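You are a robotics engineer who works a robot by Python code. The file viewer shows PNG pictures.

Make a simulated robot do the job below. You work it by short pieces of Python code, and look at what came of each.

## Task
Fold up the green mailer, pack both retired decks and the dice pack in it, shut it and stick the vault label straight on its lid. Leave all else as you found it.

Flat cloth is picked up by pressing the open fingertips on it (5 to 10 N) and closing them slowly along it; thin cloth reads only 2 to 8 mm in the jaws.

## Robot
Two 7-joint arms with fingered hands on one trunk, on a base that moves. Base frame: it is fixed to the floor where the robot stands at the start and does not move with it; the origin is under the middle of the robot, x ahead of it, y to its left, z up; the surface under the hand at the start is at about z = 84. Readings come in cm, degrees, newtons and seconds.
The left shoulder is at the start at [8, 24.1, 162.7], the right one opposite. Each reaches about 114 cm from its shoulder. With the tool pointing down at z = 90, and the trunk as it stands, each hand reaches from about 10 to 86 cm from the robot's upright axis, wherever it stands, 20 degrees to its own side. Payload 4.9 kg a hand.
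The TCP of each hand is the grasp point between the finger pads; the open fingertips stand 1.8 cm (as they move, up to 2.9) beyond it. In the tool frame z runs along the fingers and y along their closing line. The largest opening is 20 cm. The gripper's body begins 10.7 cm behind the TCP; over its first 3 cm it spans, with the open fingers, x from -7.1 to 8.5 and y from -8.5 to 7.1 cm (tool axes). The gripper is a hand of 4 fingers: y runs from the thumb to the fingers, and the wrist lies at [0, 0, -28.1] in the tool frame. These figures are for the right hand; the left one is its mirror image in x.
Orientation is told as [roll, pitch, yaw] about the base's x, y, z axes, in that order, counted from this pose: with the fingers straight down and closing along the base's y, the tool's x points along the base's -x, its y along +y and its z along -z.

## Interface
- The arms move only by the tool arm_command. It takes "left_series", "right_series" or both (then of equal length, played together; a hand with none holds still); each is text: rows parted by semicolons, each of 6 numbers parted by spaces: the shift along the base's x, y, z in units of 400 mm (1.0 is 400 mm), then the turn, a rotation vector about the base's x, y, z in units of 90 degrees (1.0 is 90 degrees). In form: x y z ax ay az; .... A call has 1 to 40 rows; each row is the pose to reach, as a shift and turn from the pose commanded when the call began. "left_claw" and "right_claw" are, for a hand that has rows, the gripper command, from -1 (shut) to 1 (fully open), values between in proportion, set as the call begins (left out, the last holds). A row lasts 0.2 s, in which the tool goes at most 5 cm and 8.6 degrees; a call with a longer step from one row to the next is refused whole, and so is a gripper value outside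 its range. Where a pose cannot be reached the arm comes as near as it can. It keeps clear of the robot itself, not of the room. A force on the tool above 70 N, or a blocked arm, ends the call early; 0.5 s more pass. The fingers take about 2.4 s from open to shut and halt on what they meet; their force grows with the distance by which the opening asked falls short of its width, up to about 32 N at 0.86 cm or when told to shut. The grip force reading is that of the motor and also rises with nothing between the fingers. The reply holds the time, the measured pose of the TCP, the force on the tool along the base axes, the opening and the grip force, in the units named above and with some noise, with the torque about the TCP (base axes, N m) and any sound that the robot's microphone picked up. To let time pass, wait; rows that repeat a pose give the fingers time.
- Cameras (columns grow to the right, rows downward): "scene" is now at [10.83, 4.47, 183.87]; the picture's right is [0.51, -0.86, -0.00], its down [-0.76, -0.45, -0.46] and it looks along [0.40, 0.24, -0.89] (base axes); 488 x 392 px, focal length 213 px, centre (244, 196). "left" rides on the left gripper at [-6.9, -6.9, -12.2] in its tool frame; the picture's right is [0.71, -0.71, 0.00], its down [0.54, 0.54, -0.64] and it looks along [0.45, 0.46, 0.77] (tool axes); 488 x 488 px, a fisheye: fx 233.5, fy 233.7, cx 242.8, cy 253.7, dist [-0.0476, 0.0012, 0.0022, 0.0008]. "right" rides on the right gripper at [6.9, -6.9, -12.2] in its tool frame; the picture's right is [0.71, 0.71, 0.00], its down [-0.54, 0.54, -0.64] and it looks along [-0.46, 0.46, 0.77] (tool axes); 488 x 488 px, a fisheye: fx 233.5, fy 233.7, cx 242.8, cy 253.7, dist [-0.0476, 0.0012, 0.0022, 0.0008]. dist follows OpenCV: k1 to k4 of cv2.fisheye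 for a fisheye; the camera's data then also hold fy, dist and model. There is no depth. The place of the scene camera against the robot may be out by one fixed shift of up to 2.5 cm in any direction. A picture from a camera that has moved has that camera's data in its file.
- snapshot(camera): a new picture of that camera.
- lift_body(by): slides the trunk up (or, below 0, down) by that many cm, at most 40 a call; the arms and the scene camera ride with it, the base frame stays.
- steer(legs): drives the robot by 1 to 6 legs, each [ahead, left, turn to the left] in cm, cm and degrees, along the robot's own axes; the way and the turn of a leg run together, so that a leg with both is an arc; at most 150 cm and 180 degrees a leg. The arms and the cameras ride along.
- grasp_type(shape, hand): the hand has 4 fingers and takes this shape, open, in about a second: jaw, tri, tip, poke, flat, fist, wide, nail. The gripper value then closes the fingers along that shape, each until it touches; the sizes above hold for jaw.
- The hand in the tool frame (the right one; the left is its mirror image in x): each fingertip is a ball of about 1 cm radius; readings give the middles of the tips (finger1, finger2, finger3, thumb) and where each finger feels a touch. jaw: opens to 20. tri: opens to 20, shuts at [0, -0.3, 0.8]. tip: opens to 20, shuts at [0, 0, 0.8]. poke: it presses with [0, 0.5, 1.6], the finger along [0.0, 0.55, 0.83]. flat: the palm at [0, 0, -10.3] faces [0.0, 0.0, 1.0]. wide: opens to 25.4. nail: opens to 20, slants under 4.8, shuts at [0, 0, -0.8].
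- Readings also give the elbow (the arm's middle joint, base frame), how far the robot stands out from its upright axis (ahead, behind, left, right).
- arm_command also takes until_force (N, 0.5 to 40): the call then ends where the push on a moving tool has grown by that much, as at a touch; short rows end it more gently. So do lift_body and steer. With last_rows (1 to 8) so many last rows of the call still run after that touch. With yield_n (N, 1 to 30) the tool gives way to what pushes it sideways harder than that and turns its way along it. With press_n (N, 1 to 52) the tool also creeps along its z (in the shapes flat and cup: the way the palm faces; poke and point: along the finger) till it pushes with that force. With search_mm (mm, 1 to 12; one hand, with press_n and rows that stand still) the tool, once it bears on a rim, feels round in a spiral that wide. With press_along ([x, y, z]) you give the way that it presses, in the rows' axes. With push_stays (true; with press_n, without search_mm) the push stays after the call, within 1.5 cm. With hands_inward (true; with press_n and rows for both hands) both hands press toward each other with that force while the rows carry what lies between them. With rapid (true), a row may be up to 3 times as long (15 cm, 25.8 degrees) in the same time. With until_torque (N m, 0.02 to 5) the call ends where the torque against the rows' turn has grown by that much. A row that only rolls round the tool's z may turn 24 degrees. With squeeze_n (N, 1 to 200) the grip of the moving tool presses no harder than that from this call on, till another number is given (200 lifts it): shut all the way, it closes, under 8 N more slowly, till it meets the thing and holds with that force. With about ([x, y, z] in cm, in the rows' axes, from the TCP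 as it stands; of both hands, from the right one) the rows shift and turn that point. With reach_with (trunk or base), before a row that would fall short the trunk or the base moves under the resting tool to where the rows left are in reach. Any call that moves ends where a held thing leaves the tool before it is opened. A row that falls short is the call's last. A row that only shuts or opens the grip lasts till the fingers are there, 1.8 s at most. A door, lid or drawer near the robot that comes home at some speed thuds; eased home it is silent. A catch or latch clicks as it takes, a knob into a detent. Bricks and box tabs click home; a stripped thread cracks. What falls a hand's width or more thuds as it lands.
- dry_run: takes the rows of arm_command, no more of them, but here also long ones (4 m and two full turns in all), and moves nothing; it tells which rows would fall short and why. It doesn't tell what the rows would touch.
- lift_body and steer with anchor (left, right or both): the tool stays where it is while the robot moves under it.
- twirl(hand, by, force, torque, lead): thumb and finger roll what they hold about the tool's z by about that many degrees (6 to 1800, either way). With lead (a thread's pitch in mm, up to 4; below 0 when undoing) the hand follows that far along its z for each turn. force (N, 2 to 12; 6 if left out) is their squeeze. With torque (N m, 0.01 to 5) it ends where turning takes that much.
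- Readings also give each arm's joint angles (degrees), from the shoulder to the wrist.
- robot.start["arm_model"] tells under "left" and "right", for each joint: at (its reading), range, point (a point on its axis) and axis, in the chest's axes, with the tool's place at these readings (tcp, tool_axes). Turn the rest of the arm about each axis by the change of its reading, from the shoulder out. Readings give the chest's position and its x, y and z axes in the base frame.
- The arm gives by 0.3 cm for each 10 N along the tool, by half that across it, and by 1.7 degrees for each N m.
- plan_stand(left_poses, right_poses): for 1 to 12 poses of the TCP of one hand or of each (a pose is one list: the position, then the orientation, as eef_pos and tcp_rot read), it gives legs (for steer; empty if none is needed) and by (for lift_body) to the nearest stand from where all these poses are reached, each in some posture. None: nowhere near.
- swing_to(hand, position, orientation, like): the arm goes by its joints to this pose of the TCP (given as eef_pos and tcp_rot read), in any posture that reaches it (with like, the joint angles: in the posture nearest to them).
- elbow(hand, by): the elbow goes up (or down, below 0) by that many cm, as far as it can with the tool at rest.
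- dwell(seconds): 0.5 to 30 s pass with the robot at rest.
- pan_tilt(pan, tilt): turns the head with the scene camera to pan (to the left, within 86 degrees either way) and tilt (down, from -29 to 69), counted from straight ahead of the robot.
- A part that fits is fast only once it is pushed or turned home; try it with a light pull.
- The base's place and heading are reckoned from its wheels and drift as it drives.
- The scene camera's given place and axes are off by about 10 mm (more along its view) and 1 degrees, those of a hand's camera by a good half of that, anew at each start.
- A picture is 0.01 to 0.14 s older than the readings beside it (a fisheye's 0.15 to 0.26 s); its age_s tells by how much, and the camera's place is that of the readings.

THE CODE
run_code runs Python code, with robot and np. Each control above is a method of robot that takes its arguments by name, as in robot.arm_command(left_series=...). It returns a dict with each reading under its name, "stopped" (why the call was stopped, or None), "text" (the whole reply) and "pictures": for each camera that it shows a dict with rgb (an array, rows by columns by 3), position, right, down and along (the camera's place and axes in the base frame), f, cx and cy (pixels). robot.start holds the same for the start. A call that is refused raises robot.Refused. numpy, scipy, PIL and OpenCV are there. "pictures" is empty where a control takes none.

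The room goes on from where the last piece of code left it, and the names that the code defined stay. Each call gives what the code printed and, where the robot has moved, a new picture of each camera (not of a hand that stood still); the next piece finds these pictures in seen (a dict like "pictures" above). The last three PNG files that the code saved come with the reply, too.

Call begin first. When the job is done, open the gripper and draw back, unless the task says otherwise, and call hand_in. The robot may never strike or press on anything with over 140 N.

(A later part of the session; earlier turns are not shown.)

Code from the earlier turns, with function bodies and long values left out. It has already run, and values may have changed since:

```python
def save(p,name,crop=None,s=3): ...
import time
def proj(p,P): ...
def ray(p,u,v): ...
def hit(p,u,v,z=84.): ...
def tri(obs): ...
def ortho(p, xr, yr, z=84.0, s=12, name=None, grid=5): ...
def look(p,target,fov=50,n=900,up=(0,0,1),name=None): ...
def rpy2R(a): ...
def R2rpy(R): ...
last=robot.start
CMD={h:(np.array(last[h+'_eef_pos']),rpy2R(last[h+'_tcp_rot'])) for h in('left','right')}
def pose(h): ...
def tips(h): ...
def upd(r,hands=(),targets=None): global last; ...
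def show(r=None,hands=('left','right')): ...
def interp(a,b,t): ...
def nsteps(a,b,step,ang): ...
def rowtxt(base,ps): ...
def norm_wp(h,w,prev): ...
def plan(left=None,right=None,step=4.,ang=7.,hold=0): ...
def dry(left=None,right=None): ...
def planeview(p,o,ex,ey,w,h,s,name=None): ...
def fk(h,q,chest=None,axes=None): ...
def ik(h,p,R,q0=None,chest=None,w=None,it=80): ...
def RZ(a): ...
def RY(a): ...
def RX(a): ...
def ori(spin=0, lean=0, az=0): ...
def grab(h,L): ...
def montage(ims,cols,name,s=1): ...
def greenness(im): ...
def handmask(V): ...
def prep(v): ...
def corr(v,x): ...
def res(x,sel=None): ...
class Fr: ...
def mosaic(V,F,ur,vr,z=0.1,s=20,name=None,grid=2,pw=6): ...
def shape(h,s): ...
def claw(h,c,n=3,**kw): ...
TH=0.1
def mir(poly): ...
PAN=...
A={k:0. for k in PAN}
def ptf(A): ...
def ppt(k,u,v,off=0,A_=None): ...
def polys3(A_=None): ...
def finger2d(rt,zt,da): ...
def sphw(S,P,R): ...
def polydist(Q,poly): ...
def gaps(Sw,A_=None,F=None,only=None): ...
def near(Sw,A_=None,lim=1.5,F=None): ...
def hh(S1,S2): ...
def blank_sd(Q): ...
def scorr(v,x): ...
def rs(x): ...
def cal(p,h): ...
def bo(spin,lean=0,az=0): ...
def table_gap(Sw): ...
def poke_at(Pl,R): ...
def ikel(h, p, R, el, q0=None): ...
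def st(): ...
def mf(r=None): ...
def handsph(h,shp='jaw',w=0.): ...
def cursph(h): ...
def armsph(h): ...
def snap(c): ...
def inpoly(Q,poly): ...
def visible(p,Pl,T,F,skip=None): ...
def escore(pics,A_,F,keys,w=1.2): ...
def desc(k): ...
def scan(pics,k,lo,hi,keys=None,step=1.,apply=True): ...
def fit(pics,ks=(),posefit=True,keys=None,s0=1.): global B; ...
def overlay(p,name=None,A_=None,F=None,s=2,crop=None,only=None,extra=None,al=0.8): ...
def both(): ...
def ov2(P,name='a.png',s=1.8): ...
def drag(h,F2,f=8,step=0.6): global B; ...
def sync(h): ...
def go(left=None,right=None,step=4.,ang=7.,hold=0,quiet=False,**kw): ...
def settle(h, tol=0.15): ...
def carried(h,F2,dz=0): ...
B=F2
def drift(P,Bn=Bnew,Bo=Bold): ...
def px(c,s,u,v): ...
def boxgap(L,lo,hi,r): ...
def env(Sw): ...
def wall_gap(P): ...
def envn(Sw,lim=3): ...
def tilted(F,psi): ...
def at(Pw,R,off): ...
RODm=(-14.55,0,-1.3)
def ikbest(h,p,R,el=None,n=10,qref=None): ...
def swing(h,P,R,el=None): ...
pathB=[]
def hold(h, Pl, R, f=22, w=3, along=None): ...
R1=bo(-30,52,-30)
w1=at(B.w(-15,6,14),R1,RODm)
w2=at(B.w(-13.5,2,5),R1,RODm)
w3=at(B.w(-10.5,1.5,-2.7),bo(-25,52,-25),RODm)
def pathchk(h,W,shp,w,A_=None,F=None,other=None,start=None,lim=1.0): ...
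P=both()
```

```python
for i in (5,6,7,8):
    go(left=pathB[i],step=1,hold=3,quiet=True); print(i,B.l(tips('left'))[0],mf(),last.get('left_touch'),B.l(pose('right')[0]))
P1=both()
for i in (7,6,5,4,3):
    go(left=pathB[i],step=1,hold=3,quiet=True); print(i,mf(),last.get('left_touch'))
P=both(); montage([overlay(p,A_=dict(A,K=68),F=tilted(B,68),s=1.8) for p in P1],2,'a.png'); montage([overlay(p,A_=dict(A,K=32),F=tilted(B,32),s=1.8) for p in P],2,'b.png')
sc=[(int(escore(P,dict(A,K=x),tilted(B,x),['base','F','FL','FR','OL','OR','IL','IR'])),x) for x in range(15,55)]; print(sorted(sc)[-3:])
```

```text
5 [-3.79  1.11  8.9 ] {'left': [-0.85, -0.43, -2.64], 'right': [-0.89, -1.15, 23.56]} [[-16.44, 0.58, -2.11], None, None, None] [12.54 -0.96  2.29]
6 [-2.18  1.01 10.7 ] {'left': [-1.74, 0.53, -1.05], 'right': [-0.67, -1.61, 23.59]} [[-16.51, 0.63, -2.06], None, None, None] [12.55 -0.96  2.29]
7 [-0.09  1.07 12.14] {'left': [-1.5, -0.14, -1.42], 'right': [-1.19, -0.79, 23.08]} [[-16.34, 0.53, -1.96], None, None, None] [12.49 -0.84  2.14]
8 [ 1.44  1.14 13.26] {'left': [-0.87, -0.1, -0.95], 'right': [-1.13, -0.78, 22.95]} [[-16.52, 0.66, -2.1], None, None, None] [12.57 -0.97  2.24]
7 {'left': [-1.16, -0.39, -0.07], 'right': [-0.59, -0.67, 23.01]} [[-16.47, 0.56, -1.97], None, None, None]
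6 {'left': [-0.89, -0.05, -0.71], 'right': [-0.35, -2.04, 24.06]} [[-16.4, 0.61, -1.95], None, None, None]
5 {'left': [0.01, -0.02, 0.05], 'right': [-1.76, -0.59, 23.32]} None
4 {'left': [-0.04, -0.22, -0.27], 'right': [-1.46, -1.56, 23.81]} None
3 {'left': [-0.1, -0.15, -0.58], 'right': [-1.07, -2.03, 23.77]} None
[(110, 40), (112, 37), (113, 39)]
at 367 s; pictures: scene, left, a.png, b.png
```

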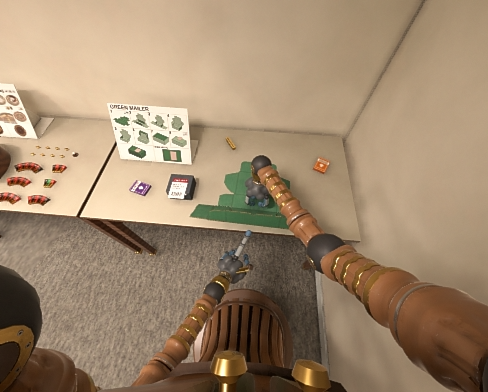

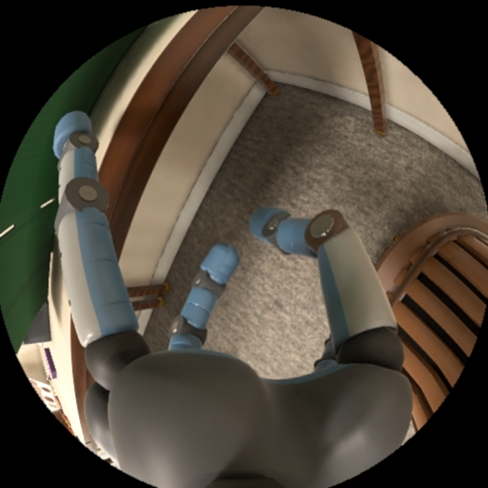

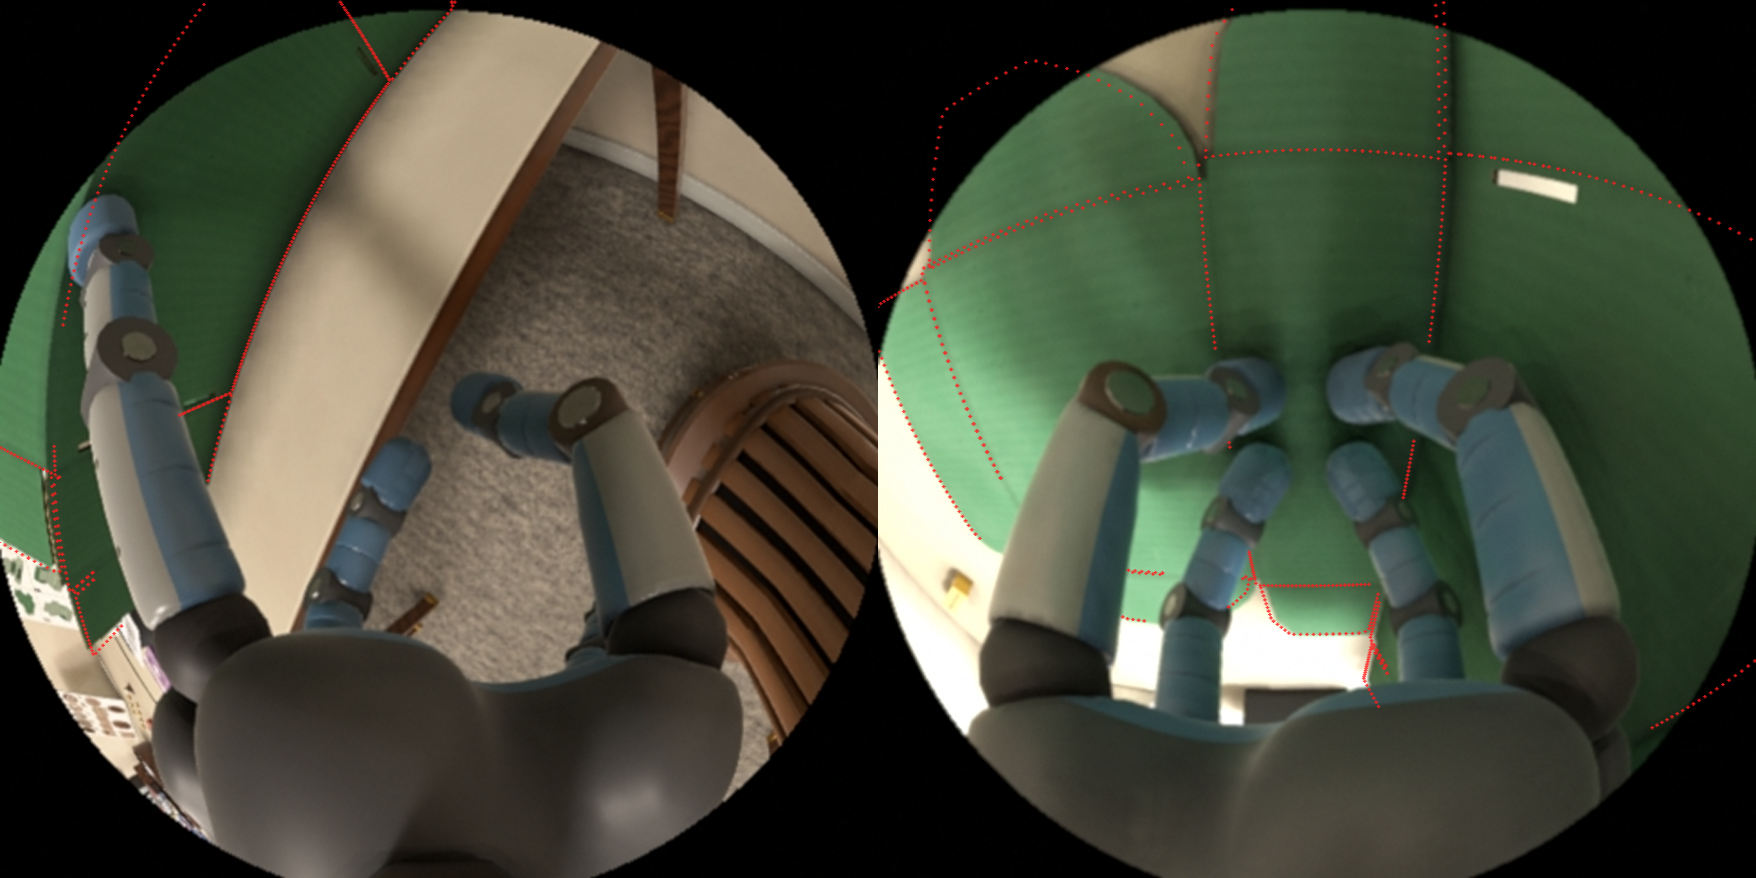

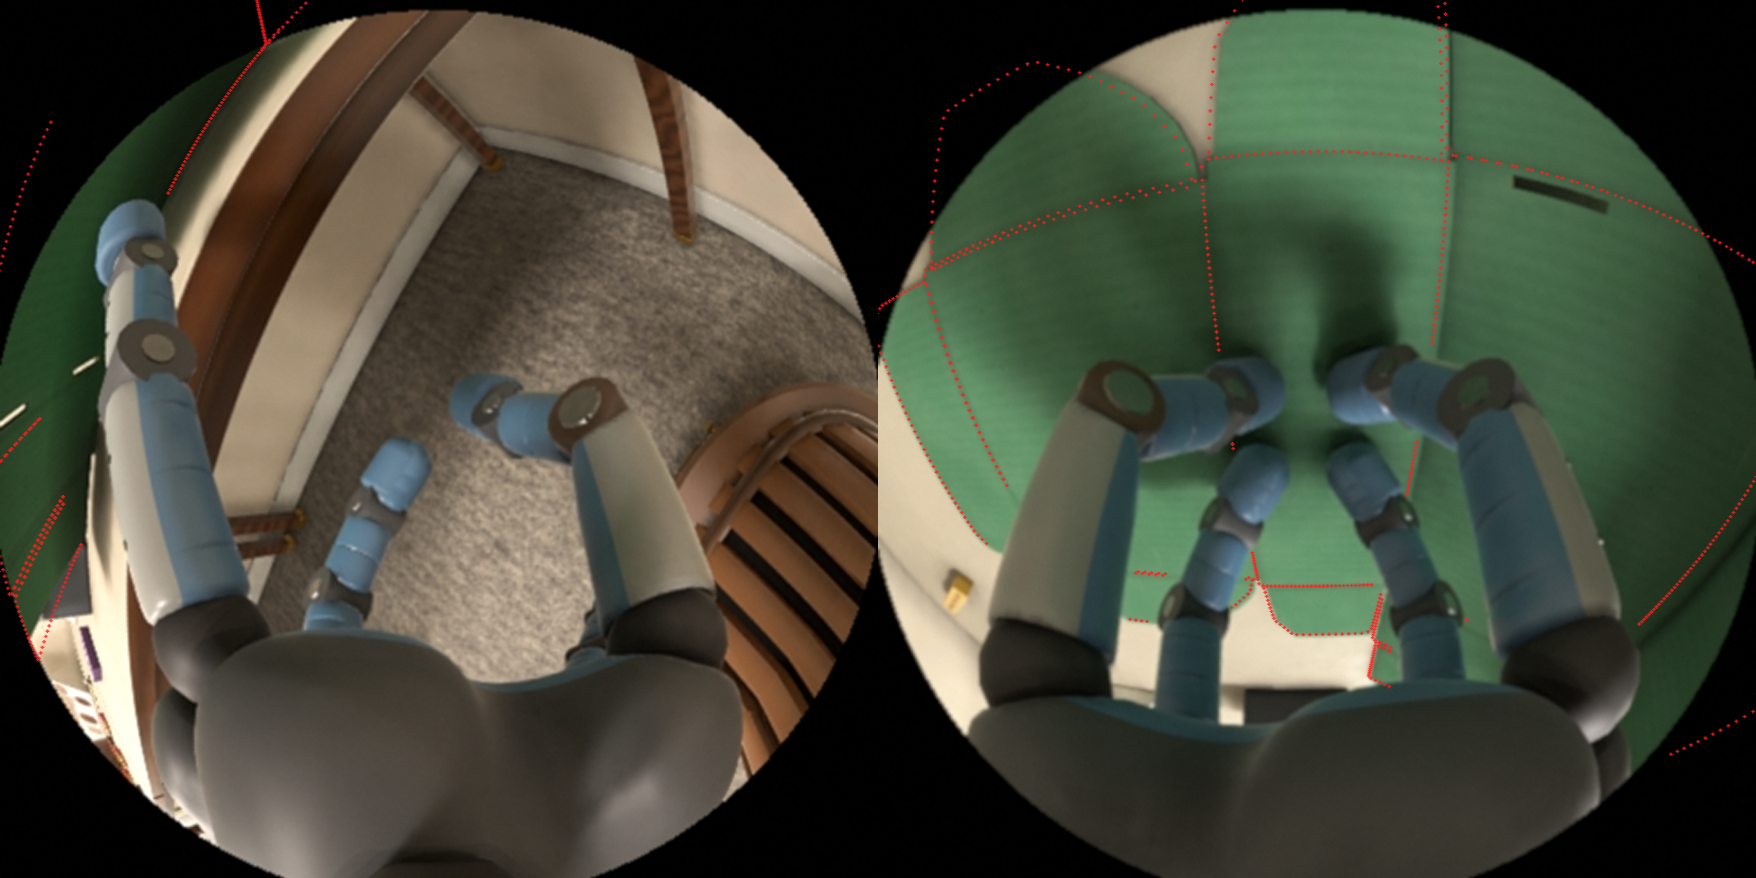

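```python
sync('right')
go(right=(pose('right')[0]+[0,0,3],None),step=0.5,quiet=True,hold=2); print(mf(),last.get('left_touch'))
go(right=(B.w(12,-8,22),None),step=2,quiet=True)
go(left=[pathB[2],pathB[1],pathB[0],w3],step=1,quiet=True)
P=both(); montage([overlay(p,A_=dict(A,K=38),F=tilted(B,38),s=1.8) for p in P],2,'a.png')
```

```text
!! off target right 0.68 0.3
{'left': [-0.27, 0.35, 0.03], 'right': [-0.13, 0.22, 0.1]} None
at 375 s; pictures: scene, right, left, a.png
```

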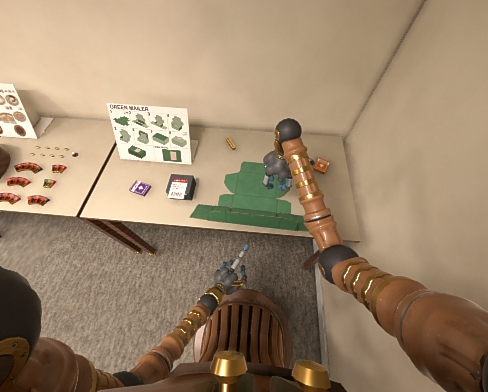

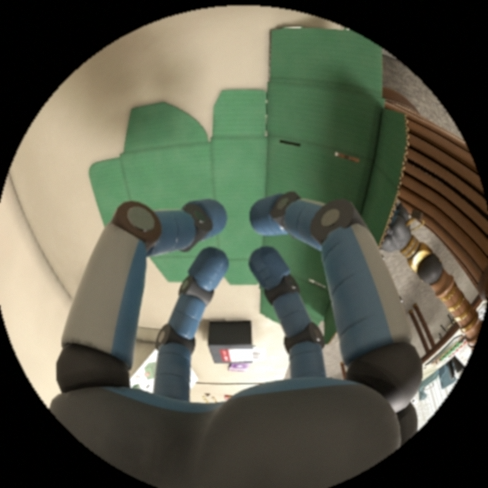

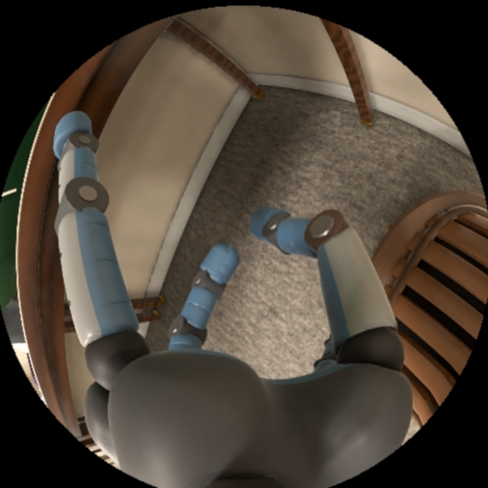

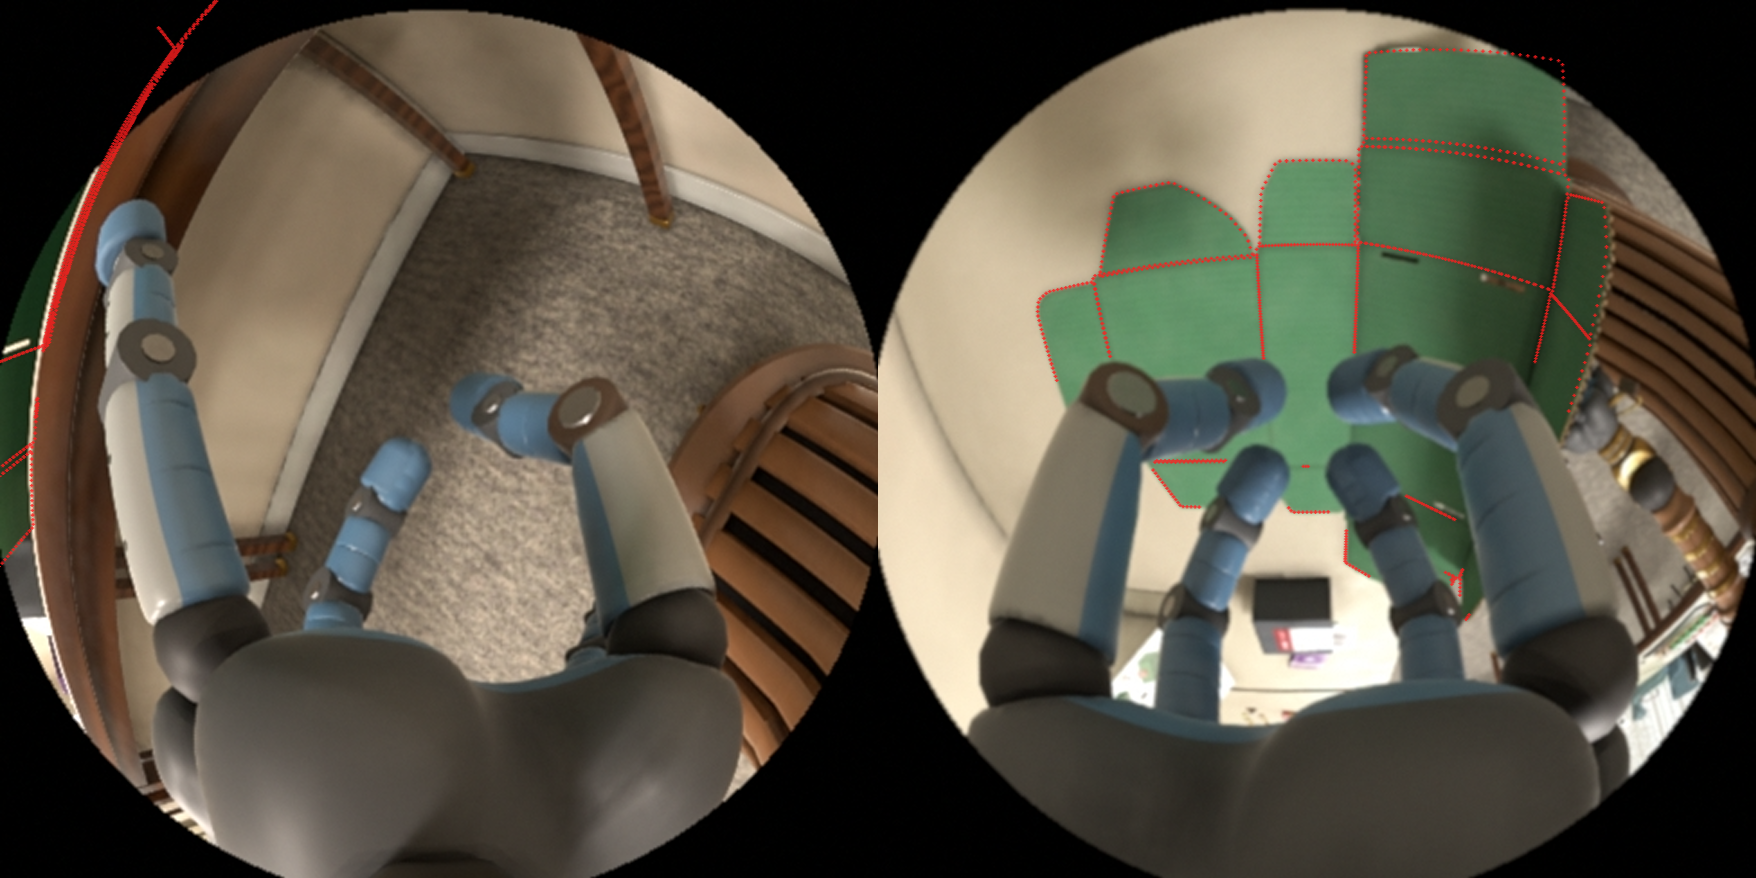

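```python
def mingap(Sw,A_,F=None,skip=None,only=None):
    F=F or B; T=ptf(A_); L=F.l(Sw[:,:3]); m=np.full(len(Sw),99.)
    for k in (only or PAN):
        d=polydist((L-T[k][1])@T[k][0],PAN[k][3])-Sw[:,3]-TH
        if skip is not None and k in skip: d=np.where(skip[k],99,d)
        m=np.minimum(m,d)
    return m
rng=np.random.default_rng(1)
S3=handsph('right','jaw',3); res_=[]
a120=dict(A,K=121,F=64)
for lean in(25,30,35,40,45):
  for az in(-30,0,30):
    for spin in(45,):
      for u in(-1,0,1,2,3):
        R=bo(spin+az,lean,az); S=sphw(S3,np.zeros(3),R); dz=-(S[:,2]-S[:,3]).min(); Sw=sphw(S3,B.w(u,0,0.2+dz),R)
        g=gaps(Sw,a120,only=['F','FL','FR','K','lid','DL','DR','T']); res_.append((min(v[0] for v in g.values()),lean,az,u,g['F'][0],g['K'][0],g['lid'][0],round(Sw[(Sw[:,2]-Sw[:,3]).argmin(),4],1)))
for r in sorted(res_)[::-1][:12]: print(r)
```

```text
(0.26, 35, 0, -1, 0.45, 1.48, 0.26, np.float64(2.9))
(-0.1, 30, 0, -1, 0.98, 1.26, -0.1, np.float64(2.9))
(-0.2, 40, 0, 0, 0.56, 0.76, -0.2, np.float64(2.9))
(-0.33, 40, 0, -1, -0.33, 1.71, 0.65, np.float64(2.9))
(-0.34, 45, 0, 0, -0.34, 0.94, 0.23, np.float64(2.9))
(-0.6, 35, 0, 0, 1.29, 0.51, -0.6, np.float64(2.9))
(-0.62, 45, 0, 1, 0.34, 0.07, -0.62, np.float64(2.9))
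(-0.96, 30, 0, 0, 1.88, 0.28, -0.96, np.float64(2.9))
(-1.02, 45, 0, -1, -1.02, 1.85, 1.09, np.float64(2.9))
(-1.06, 40, 0, 1, 1.33, -0.22, -1.06, np.float64(2.9))
(-1.1, 45, 30, 1, -0.04, -1.1, -1.1, np.float64(2.9))
(-1.1, 45, -30, 1, -0.04, -1.1, -1.1, np.float64(2.9))
at 375 s; pictures: none, as the robot has not moved
```

```python
def holdpose(Pl,R,w,h='right'):
    S=sphw(handsph(h,'jaw',w),np.zeros(3),R); dz=-(S[:,2]-S[:,3]).min(); return (B.w(Pl[0],Pl[1],0.2+dz),R)
hp=holdpose((1.5,4),bo(45,38,0),5); SHold=sphw(handsph('right','jaw',5),*hp)
TOOLS={'rod-':('tip',2,2),'rod+':('tip',2,0),'poke':('poke',0,3),'jawT':('jaw',20,3),'jaw2':('jaw',20,1),'jaw+':('jaw',20,0),'jaw-':('jaw',20,2)}
def toolinfo(h,name):
    shp,w,fi=TOOLS[name]; S=handsph(h,shp,w); idx=np.where(np.abs(S[:,4]-(fi*10+2.9))<0.01)[0][0]
    return S,S[idx,:3],(S[:,4]>=fi*10+1.85)&(S[:,4]<fi*10+3)
def envmin(Sw): return min(v[0] for v in env(Sw).values())
def search(h,name,targets,leans,azs,spins,other=None,top=6,reach=True):
    # targets: list of (tip centre in B, angles, contact panels)
    S,off,m=toolinfo(h,name); out=[]
    for lean in leans:
      for az in azs:
        for spin in spins:
            R=bo(spin+az,lean,az); c=9
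            for Pl,a,ks in targets:
                Sw=sphw(S,*at(B.w(Pl),R,off)); c=min(c,envmin(Sw[~m]),envmin(Sw[m])+1)
                if c<-0.5: break
                g=mingap(Sw,a); d=np.linalg.norm(S[:,:3]-off,axis=1)
                c=min(c,g[~m].min(),(g[m]+1.5).min() if g[m].min()<-0.15 else 9)
                if other is not None: c=min(c,hh(Sw,other))
                if c<-0.5: break
            out.append((round(float(c),2),name,lean,az,spin))
    out.sort(reverse=True); return out[:top]
tA=[(ppt('lid',26,9,-1.3,a),a,None) for a in [dict(A,K=k,lid=l) for k,l in((32,0),(45,17),(65,17))]]
tB=[(ppt('K',14.2,9,-1.3,a),a,None) for a in [dict(A,K=k) for k in(62,90,121)]]
t0=time.time()
for nm in('rod-','poke','jawT'):
    print('A',search('left',nm,tA,(45,60,75,90),(-30,-60,-90),range(0,360,30),SHold))
    print('B',search('left',nm,tB,(15,30,45,60),(-30,-60,-90,-120),range(0,360,30),SHold))
print(time.time()-t0)
```

```text
A [(0.28, 'rod-', 90, -30, 180), (0.23, 'rod-', 90, -60, 150), (0.21, 'rod-', 75, -60, 120), (0.21, 'rod-', 60, -60, 120), (0.2, 'rod-', 90, -30, 150), (0.2, 'rod-', 45, -60, 120)]
B [(-0.48, 'rod-', 60, -60, 270), (-0.48, 'rod-', 60, -90, 270), (-0.48, 'rod-', 60, -90, 240), (-0.48, 'rod-', 60, -120, 270), (-0.48, 'rod-', 60, -120, 240), (-0.48, 'rod-', 45, -90, 270)]
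A [(-0.41, 'poke', 75, -90, 270), (-0.41, 'poke', 75, -90, 180), (-0.52, 'poke', 45, -30, 180), (-0.52, 'poke', 45, -30, 90), (-0.52, 'poke', 45, -30, 0), (-0.56, 'poke', 60, -90, 240)]
B [(-0.5, 'poke', 60, -120, 120), (-0.52, 'poke', 60, -120, 300), (-0.52, 'poke', 60, -120, 210), (-0.71, 'poke', 60, -120, 30), (-0.73, 'poke', 45, -30, 120), (-0.77, 'poke', 60, -30, 210)]
A [(0.31, 'jawT', 60, -30, 330), (0.31, 'jawT', 60, -30, 240), (0.18, 'jawT', 75, -30, 240), (0.17, 'jawT', 75, -30, 270), (0.12, 'jawT', 75, -30, 300), (0.11, 'jawT', 60, -30, 300)]
B [(-0.51, 'jawT', 60, -60, 270), (-0.71, 'jawT', 15, -30, 0), (-0.79, 'jawT', 30, -60, 240), (-0.8, 'jawT', 60, -90, 240), (-0.81, 'jawT', 45, -30, 300), (-0.82, 'jawT', 60, -30, 330)]
5.654200553894043
at 375 s; pictures: none, as the robot has not moved
```

```python
def toolinfo(h,name):
    shp,w,fi=TOOLS[name]; S=handsph(h,shp,w); idx=np.where(np.abs(S[:,4]-(fi*10+2.9))<0.01)[0][0]
    return S,S[idx,:3],(S[:,4]>=fi*10)&(S[:,4]<fi*10+3)
def search(h,name,targets,leans,azs,spins,other=None,top=8,pen=-0.15):
    S,off,m=toolinfo(h,name); out=[]; d=np.linalg.norm(S[:,:3]-off,axis=1)
    for lean in leans:
      for az in azs:
        for spin in spins:
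            R=bo(spin+az,lean,az); c=9; why=None
            for Pl,a,ks in targets:
                Sw=sphw(S,*at(B.w(Pl),R,off)); g=mingap(Sw,a); e=env(Sw[~m]); ke=min(e,key=lambda k:e[k][0])
                cs={ke:e[ke][0],'envf':envmin(Sw[m])+1.5,'pan':g[~m].min(),'fing':9 if g[m].min()>pen else g[m].min()}
                if other is not None: cs['hh']=hh(Sw[d>3],other)
                k=min(cs,key=cs.get)
                if cs[k]<c: c=cs[k]; why=k
                if c<-0.3: break
            out.append((round(float(c),1),lean,az,spin,why))
    out.sort(key=lambda x:-x[0]); return out[:top]
for nm in('rod-','poke','jawT'):
    print(nm,'A',search('left',nm,tA,(30,45,60,75,90),(-15,-30,-45,-60,-75,-90),range(0,360,15),SHold))
    print(nm,'B',search('left',nm,tB,(0,15,30,45,60),(-15,-30,-60,-90,-120),range(0,360,15),SHold))
```

```text
rod- A [(1.0, 60, -90, 270, 'card'), (-0.2, 75, -75, 270, 'fing'), (-0.4, 45, -90, 285, 'fing'), (-0.6, 60, -90, 255, 'fing'), (-0.6, 75, -90, 240, 'fing'), (-0.6, 75, -90, 255, 'card'), (-0.6, 90, -90, 225, 'fing'), (-0.7, 45, -90, 270, 'fing')]
rod- B [(2.9, 60, -120, 255, 'hh'), (2.8, 60, -90, 255, 'hh'), (2.6, 45, -120, 255, 'hh'), (2.4, 45, -90, 255, 'pan'), (1.7, 30, -90, 255, 'pan'), (1.5, 15, -120, 270, 'table'), (1.4, 60, -90, 240, 'pan'), (1.3, 30, -90, 270, 'table')]
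poke A [(-0.4, 45, -90, 225, 'pan'), (-0.4, 60, -90, 255, 'pan'), (-0.4, 60, -90, 285, 'fing'), (-0.4, 75, -60, 195, 'fing'), (-0.4, 75, -75, 165, 'fing'), (-0.4, 75, -90, 180, 'pan'), (-0.4, 75, -90, 270, 'pan'), (-0.4, 90, -90, 285, 'disp')]
poke B [(-0.5, 60, -120, 120, 'pan'), (-0.5, 60, -120, 210, 'pan'), (-0.5, 60, -120, 300, 'pan'), (-0.6, 60, -90, 165, 'table'), (-0.8, 60, -90, 150, 'pan'), (-0.8, 60, -90, 240, 'pan'), (-0.9, 30, -60, 225, 'pan'), (-0.9, 60, -90, 180, 'table')]
jawT A [(-0.3, 90, -90, 315, 'fing'), (-0.3, 90, -90, 330, 'card'), (-0.6, 90, -75, 345, 'fing'), (-0.8, 90, -45, 240, 'fing'), (-0.8, 90, -45, 255, 'fing'), (-0.9, 75, -75, 210, 'fing'), (-0.9, 75, -75, 225, 'fing'), (-0.9, 75, -75, 240, 'fing')]
jawT B [(-0.8, 60, -90, 240, 'fing'), (-0.8, 60, -120, 315, 'pan'), (-0.9, 30, -90, 225, 'fing'), (-0.9, 30, -90, 255, 'pan'), (-1.0, 15, -60, 210, 'fing'), (-1.0, 15, -60, 225, 'fing'), (-1.0, 15, -120, 195, 'fing'), (-1.0, 30, -30, 240, 'pan')]
at 375 s; pictures: none, as the robot has not moved
```

```python
def shoulder(h,dz=0):
    return fk(h,last[h+'_joint angles'])[2][1]+[0,0,dz]
def search(h,name,targets,leans,azs,spins,other=None,top=8,pen=-0.15,dz=0,back=0,reach=84):
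    S,off,m=toolinfo(h,name); out=[]; d=np.linalg.norm(S[:,:3]-off,axis=1); sh=shoulder(h,dz)
    if back: off=off+back*(S[m][-5,:3]-off)/2.65
    for lean in leans:
      for az in azs:
        for spin in spins:
            R=bo(spin+az,lean,az); c=9; why=None; rm=0
            for Pl,a,ks in targets:
                t=at(B.w(Pl),R,off); Sw=sphw(S,*t); g=mingap(Sw,a); e=env(Sw[~m]); ke=min(e,key=lambda k:e[k][0])
                cs={ke:e[ke][0],'envf':envmin(Sw[m])+1.5,'pan':g[~m].min(),'fing':9 if g[m].min()>pen else g[m].min()}
                rr=np.linalg.norm(t[0]-R[:,2]*28.1-sh); rm=max(rm,rr)
                if rr>reach: cs['reach']=-1
                if other is not None: cs['hh']=hh(Sw[d>3],other)
                k=min(cs,key=cs.get)
                if cs[k]<c: c=cs[k]; why=k
                if c<-0.3: break
            out.append((round(float(c),1),lean,az,spin,why,int(rm)))
    out.sort(key=lambda x:-x[0]); return out[:top]
tA=[(ppt('DL',25,17.8,-1.3,a),a,None) for a in [dict(A,K=k,lid=l,DL=f) for k,l,f in((32,0,0),(45,15,18),(70,15,18),(95,15,18))]]
for nm in('rod-','poke','jawT'):
    print(nm,'A',search('left',nm,tA[:3],(30,45,60,75,90),(-15,-30,-45,-60,-75,-90),range(0,360,15),SHold,pen=-0.5,back=2.5,dz=-12))
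print('B',search('left','rod-',tB,(0,15,30,45,60),(-15,-30,-45,-60,-75,-90,-120),range(0,360,15),SHold,dz=-12))
```

```text
rod- A [(6.1, 75, -90, 135, 'hh', 75), (6.1, 90, -90, 150, 'pan', 81), (5.0, 75, -75, 135, 'hh', 70), (4.9, 90, -75, 135, 'disp', 74), (4.9, 90, -90, 135, 'disp', 80), (4.8, 90, -75, 150, 'pan', 75), (4.3, 90, -60, 135, 'hh', 70), (4.2, 60, -90, 135, 'hh', 72)]
poke A [(1.1, 60, -45, 270, 'pan', 69), (1.1, 60, -60, 270, 'pan', 73), (1.1, 60, -75, 270, 'pan', 78), (1.1, 75, -45, 270, 'pan', 72), (1.1, 75, -45, 285, 'pan', 72), (1.1, 75, -60, 270, 'pan', 77), (1.1, 75, -60, 285, 'pan', 77), (1.0, 60, -30, 270, 'pan', 66)]
jawT A [(6.7, 75, -75, 285, 'pan', 79), (6.6, 75, -60, 270, 'pan', 72), (6.6, 90, -45, 270, 'pan', 70), (6.1, 90, -60, 255, 'hh', 73), (5.9, 90, -60, 270, 'disp', 75), (5.6, 75, -60, 255, 'hh', 70), (5.4, 90, -45, 255, 'pan', 68), (5.3, 90, -60, 285, 'disp', 77)]
B [(2.4, 45, -90, 255, 'pan', 81), (1.7, 30, -90, 255, 'pan', 80), (1.6, 60, -75, 255, 'pan', 80), (1.5, 15, -120, 270, 'table', 83), (1.4, 60, -90, 240, 'pan', 81), (1.3, 30, -90, 270, 'table', 81), (1.3, 30, -120, 255, 'pan', 83), (1.1, 15, -90, 270, 'pan', 80)]
at 375 s; pictures: none, as the robot has not moved
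```

```python
go(left=[w2,w1,(B.w(-14,26,20),bo(-40,30,-30))],step=3,quiet=True)
CMD['right']=pose('right')
G=tilted(B,38)
W=[(B.w(5.5,2,20),bo(45)),(B.w(4.8,2,7),None)]
pathchk('right',W,'jaw',3,dict(A,K=38),G,lim=2)
go(right=W,step=2,quiet=True)
go(right=(B.w(4.0,2,2.5),None),step=0.4,until_force=6,quiet=True); print(B.l(pose('right')[0]),last['right_ft_force'])
A['K']=33
P=both(); scan(P,'K',15,50); fit(P,['K','lid','F']); ov2(P)
```

```text
{'base': (0.64, 2.9, 1), 'F': (1.62, 0.9, 1)}
[4.08 2.12 2.34] [0.2, -0.9, -0.6]
K [(35.0, 62), (26.0, 27)]
moved [-0.1   0.45 -0.28] B [43.05  8.33] 8.02 {'K': np.float64(34.0), 'lid': np.float64(-1.6), 'F': np.float64(66.5)} 438
at 385 s; pictures: scene, right, left, a.png
```

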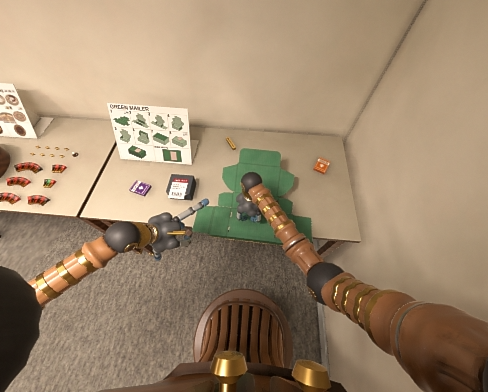

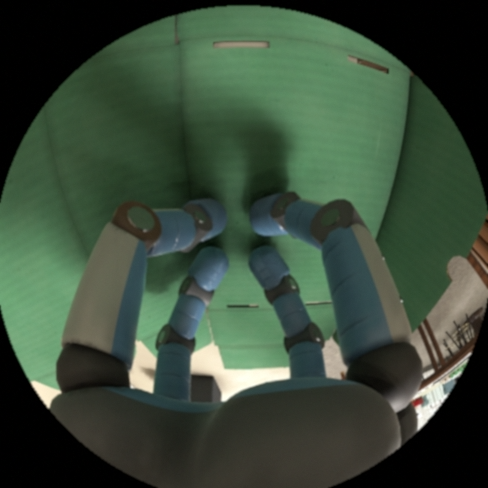

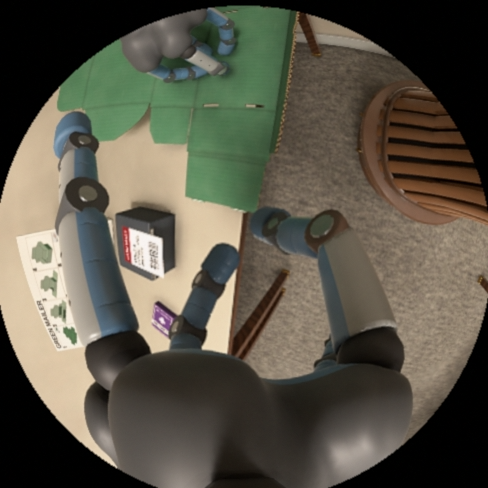

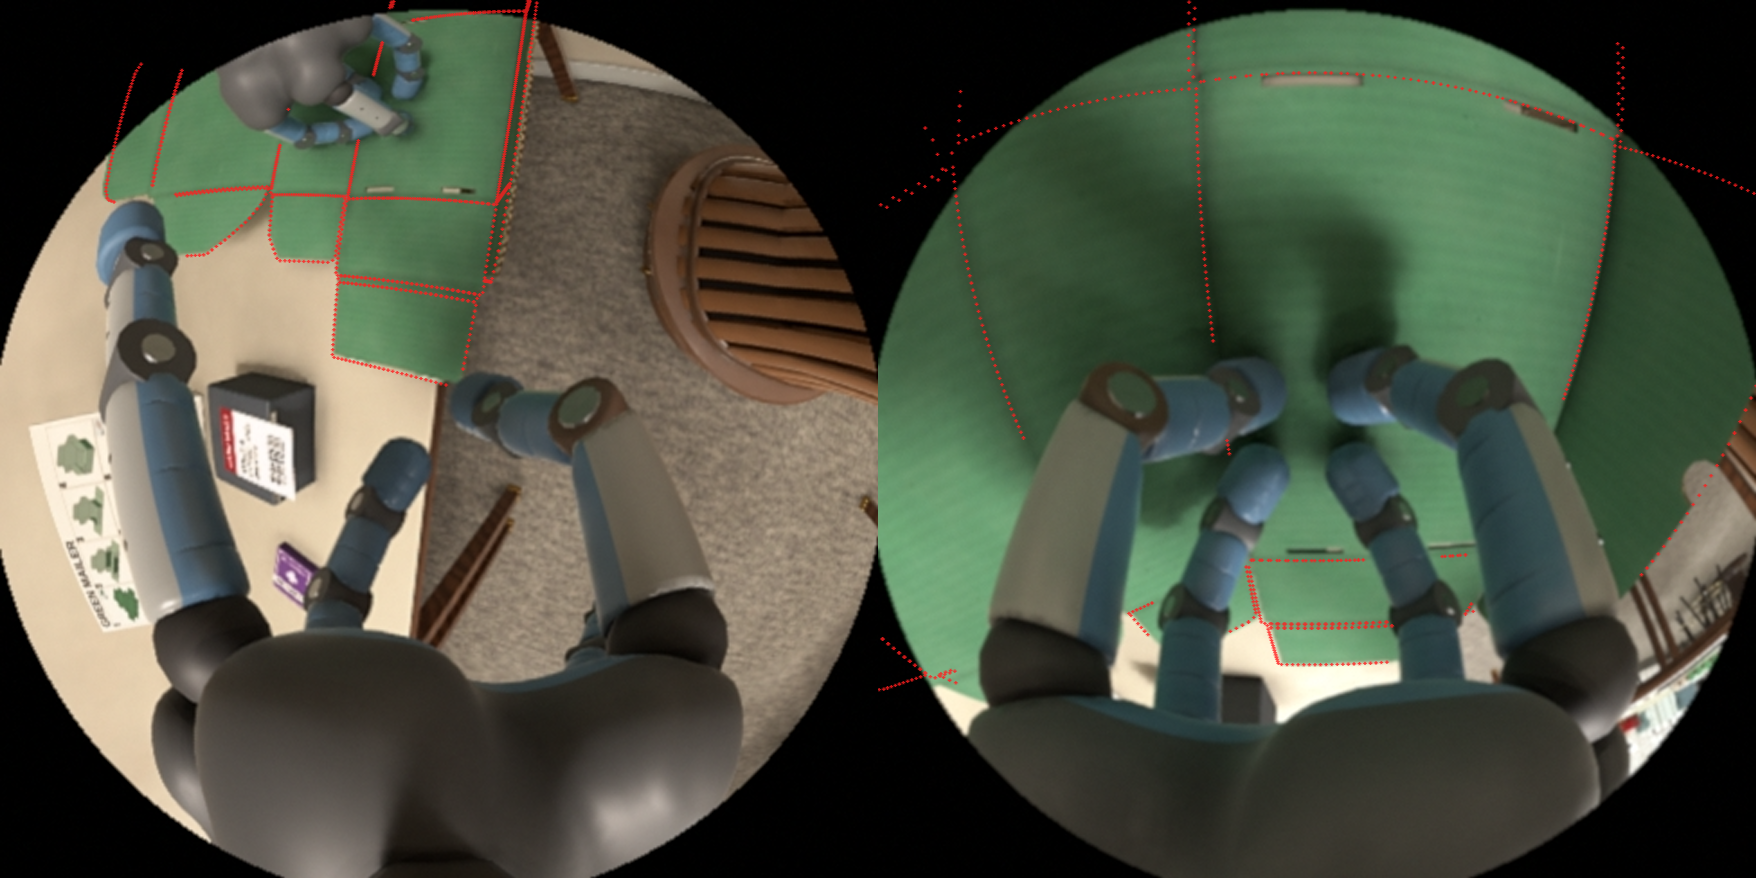

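```python
W=[(holdpose(np.array([4,2])*(1-t)+np.array([1.5,4.5])*t,bo(45,38*t,0),5)) for t in np.linspace(0,1,6)]
W=[(p+[0,0,0.7],R) for p,R in W]
pathchk('right',W,'jaw',5,lim=2)
go(right=W[0],quiet=True,hold=4,right_claw=-0.5)
go(right=W[1:],step=1,ang=4,quiet=True); settle('right')
r=robot.lift_body(by=-12,anchor='both'); upd(r); show()
CMD['left']=pose('left'); tt=CMD['right']; CMD['right']=pose('right'); go(right=tt,quiet=True)
go(right=(None,None),hold=10,press_n=24,press_along=[0,0,-1],push_stays=True); print(B.l(tips('right'))); st()
P=both(); fit(P,['K','lid','F']); ov2(P)
```

```text
{'base': (0.7, 2.9, 0), 'K': (1.06, 32.9, 0), 'table': (0.9, 2.9, 0)}
t 391.6 stopped: None
  left [25.79, 31.72, 103.76] [5.7, -29.2, -33.4] F [-0.1, -0.5, 0.5] T [0.01, -0.02, 0.0] w 1.96 ff 0.1
  right [43.89, 13.04, 88.17] [-28.7, -25.9, 59.7] F [-0.3, 0.5, 0.1] T [0.03, 0.03, 0.01] w 5.0 ff 0.2
  > left hand out of reach, approached as far as the arm can: row 1
t 394.9 stopped: None
  right [43.98, 13.11, 87.46] [-29.2, -25.7, 60.1] F [-0.7, -1.9, 28.7] T [-0.1, 0.46, 0.0] w 4.93 ff 0.0
  > left_mean force: [0.17, 0.12, 0.21]
  > right_mean force: [-3.27, -1.1, 19.11]
  > right_still pressing with: 24
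  > right_touch: [[3.74, 0.51, 1.59], [0.49, 3.95, 1.46], -, -]
  > right joints allow a turn about the tool's z of: [260.0, -80.0]
[[0.27 2.13 1.42]
 [0.39 6.98 1.44]
 [4.03 7.09 4.39]
 [4.06 2.17 4.41]]
left B [-13.91  25.49  19.67] q [-66.6, -61.8, 45.5, 145.6, 32.7, -63.2, 92.5] elbow [-23.4, 57.05, 129.7] wall 112.7
right B [1.59 4.61 3.46] q [-6.9, -6.2, -35.4, 102.1, -30.5, -69.5, -88.5] elbow [1.09, -21.93, 108.4] wall 30.7
moved [ 0.06 -0.6   0.52] B [43.19  7.74] 8.54 {'K': np.float64(36.7), 'lid': np.float64(-2.5), 'F': np.float64(65.1)} 414
at 395 s; pictures: scene, right, a.png
```

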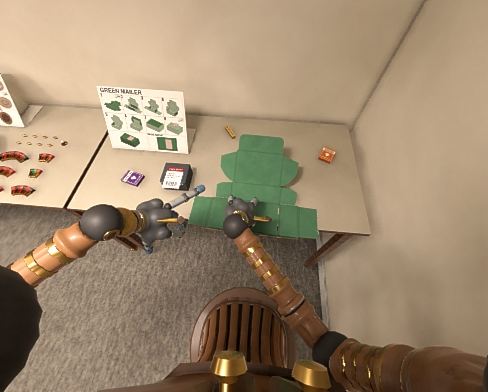

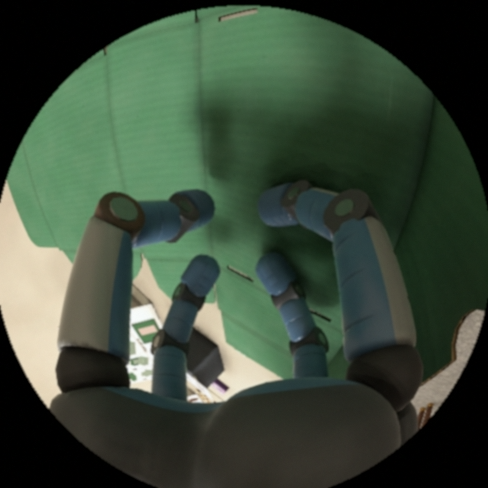

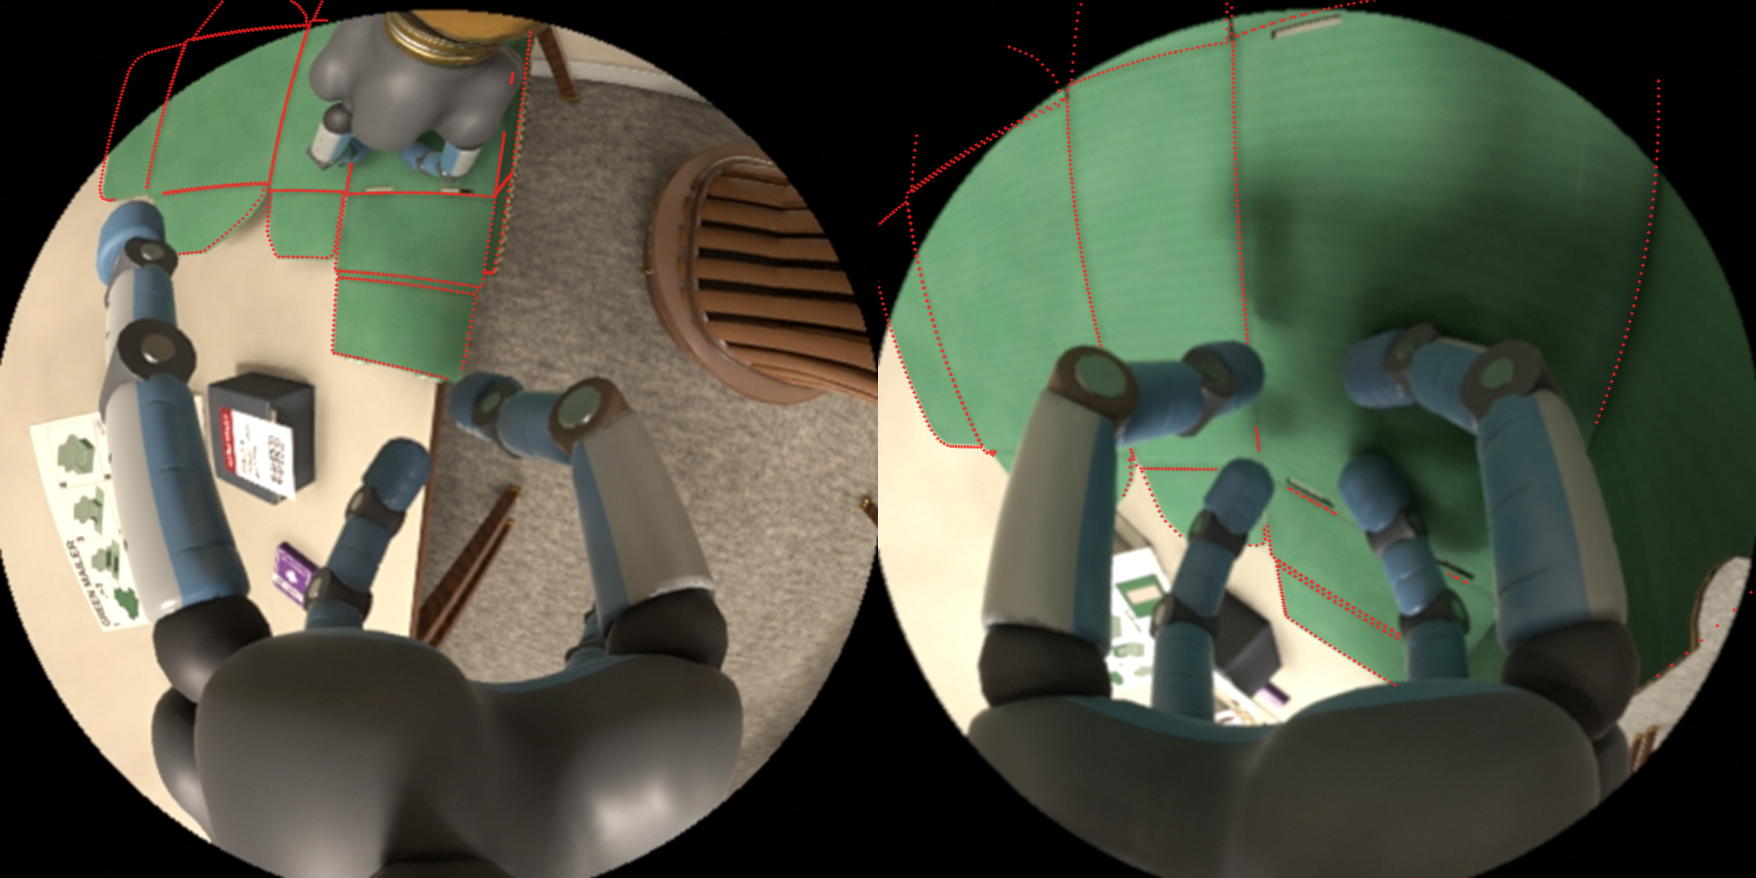

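```python
B=Fr(43.1,8.2,8.1); A.update(K=34,lid=-2,F=66)
S,off,m=toolinfo('left','jawT'); offb=off+np.array([0,0,-3.0])
SHold=cursph('right'); pathA=[]
for k,l,f,sp in((30,-2,0,270),(34,-2,0,270),(42,10,12,270),(52,15,18,270),(62,15,18,268),(72,15,18,264),(82,15,18,260),(92,15,18,255),(98,15,18,252)):
    a=dict(A,K=k,lid=l,DL=f); R=bo(sp-70,78,-70); t=at(B.w(ppt('DL',25,17.8,-1.3,a)),R,offb); pathA.append(t)
    Sw=sphw(S,*t); a['K']=max(k,34)
    print(k,B.l(t[0]),near(Sw,a,2),envn(Sw,4),'hh',round(hh(Sw,SHold),1),{x:v[:2] for x,v in near(SHold,a,1).items() if x!='base'})
for t in(pathA[0],pathA[-1]): q,e,pts=ikbest('left',*t); print(q,e,pts[3])
preA=(pathA[0][0]-pathA[0][1][:,2]*6+[0,0,-0.5],pathA[0][1]); preA2=(preA[0]+[0,0,10],preA[1])
pathchk('left',[preA2,preA,pathA[0]],'jaw',20,other=SHold,start=(B.w(0,28,26),bo(-90,40,-45)),lim=3)
```

```text
30 [24.96 13.66 17.58] {'DL': (0.84, 31.4, [24.9, 19.3, -1.4])} {} hh 11.5 {}
34 [24.41 13.66 18.66] {'DL': (-0.2, 31.7, [25.0, 18.4, -0.8])} {} hh 11.6 {}
42 [20.72 13.77 23.16] {'DL': (-0.02, 31.7, [25.2, 18.5, -0.9])} {} hh 12.3 {}
52 [16.89 13.71 25.59] {'DL': (0.1, 31.7, [25.3, 18.5, -1.1])} {} hh 10.9 {}
62 [13.77 13.58 26.69] {'DL': (0.12, 32.5, [24.8, 16.1, -1.3])} {} hh 9.3 {}
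72 [10.14 13.33 27.24] {'DL': (0.07, 32.5, [24.7, 16.2, -1.3])} {} hh 7.2 {}
82 [ 6.45 13.09 27.23] {'DL': (0.01, 32.5, [24.6, 16.2, -1.2])} {} hh 5.6 {}
92 [ 2.62 12.81 26.6 ] {'DL': (-0.11, 32.9, [24.1, 14.9, -1.1])} {} hh 2.5 {}
98 [ 0.37 12.66 25.94] {'DL': (-0.21, 32.9, [24.0, 15.0, -1.0])} {} hh 0.7 {}
[ 27.71  26.98 -23.41  59.27  89.19 -78.42 -93.09] 0.0 [ 14.32  36.59 115.32]
[-52.02 -15.62  62.09 111.53 -90.72  80.96  88.42] 0.0 [-10.52  33.06 109.76]
{'DL': (0.84, 31.4, 2)}
at 395 s; pictures: none, as the robot has not moved
```

```python
go(left=(B.w(0,28,26),bo(-90,40,-45)),quiet=True)
shape('left','jaw'); claw('left',1,n=10)
go(left=[preA2],quiet=True,step=3); st()
go(left=[preA],quiet=True,step=2); settle('left')
P=both(); fit(P[:1],['K','lid']); ov2(P); print(near(cursph('left'),lim=4),envn(cursph('left')),envn(armsph('left')))
```

```text
left B [22.95 18.95 28.21] q [15.5, 23.9, 5.9, 77.8, 76.9, -95.3, -79.4] elbow [14.72, 33.17, 113.75] wall 82.6
right B [1.57 4.69 3.43] q [-7.0, -6.3, -35.6, 102.8, -30.7, -70.1, -88.5] elbow [1.31, -22.17, 108.15] wall 30.4
moved [-0.48 -0.22 -0.28] B [42.66  7.91] 7.82 {'K': np.float64(34.0), 'lid': np.float64(1.0)} 163
{'DL': (2.36, 32.9, [24.3, 20.7, -2.4])} {} {}
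at 411 s; pictures: scene, left, a.png
```

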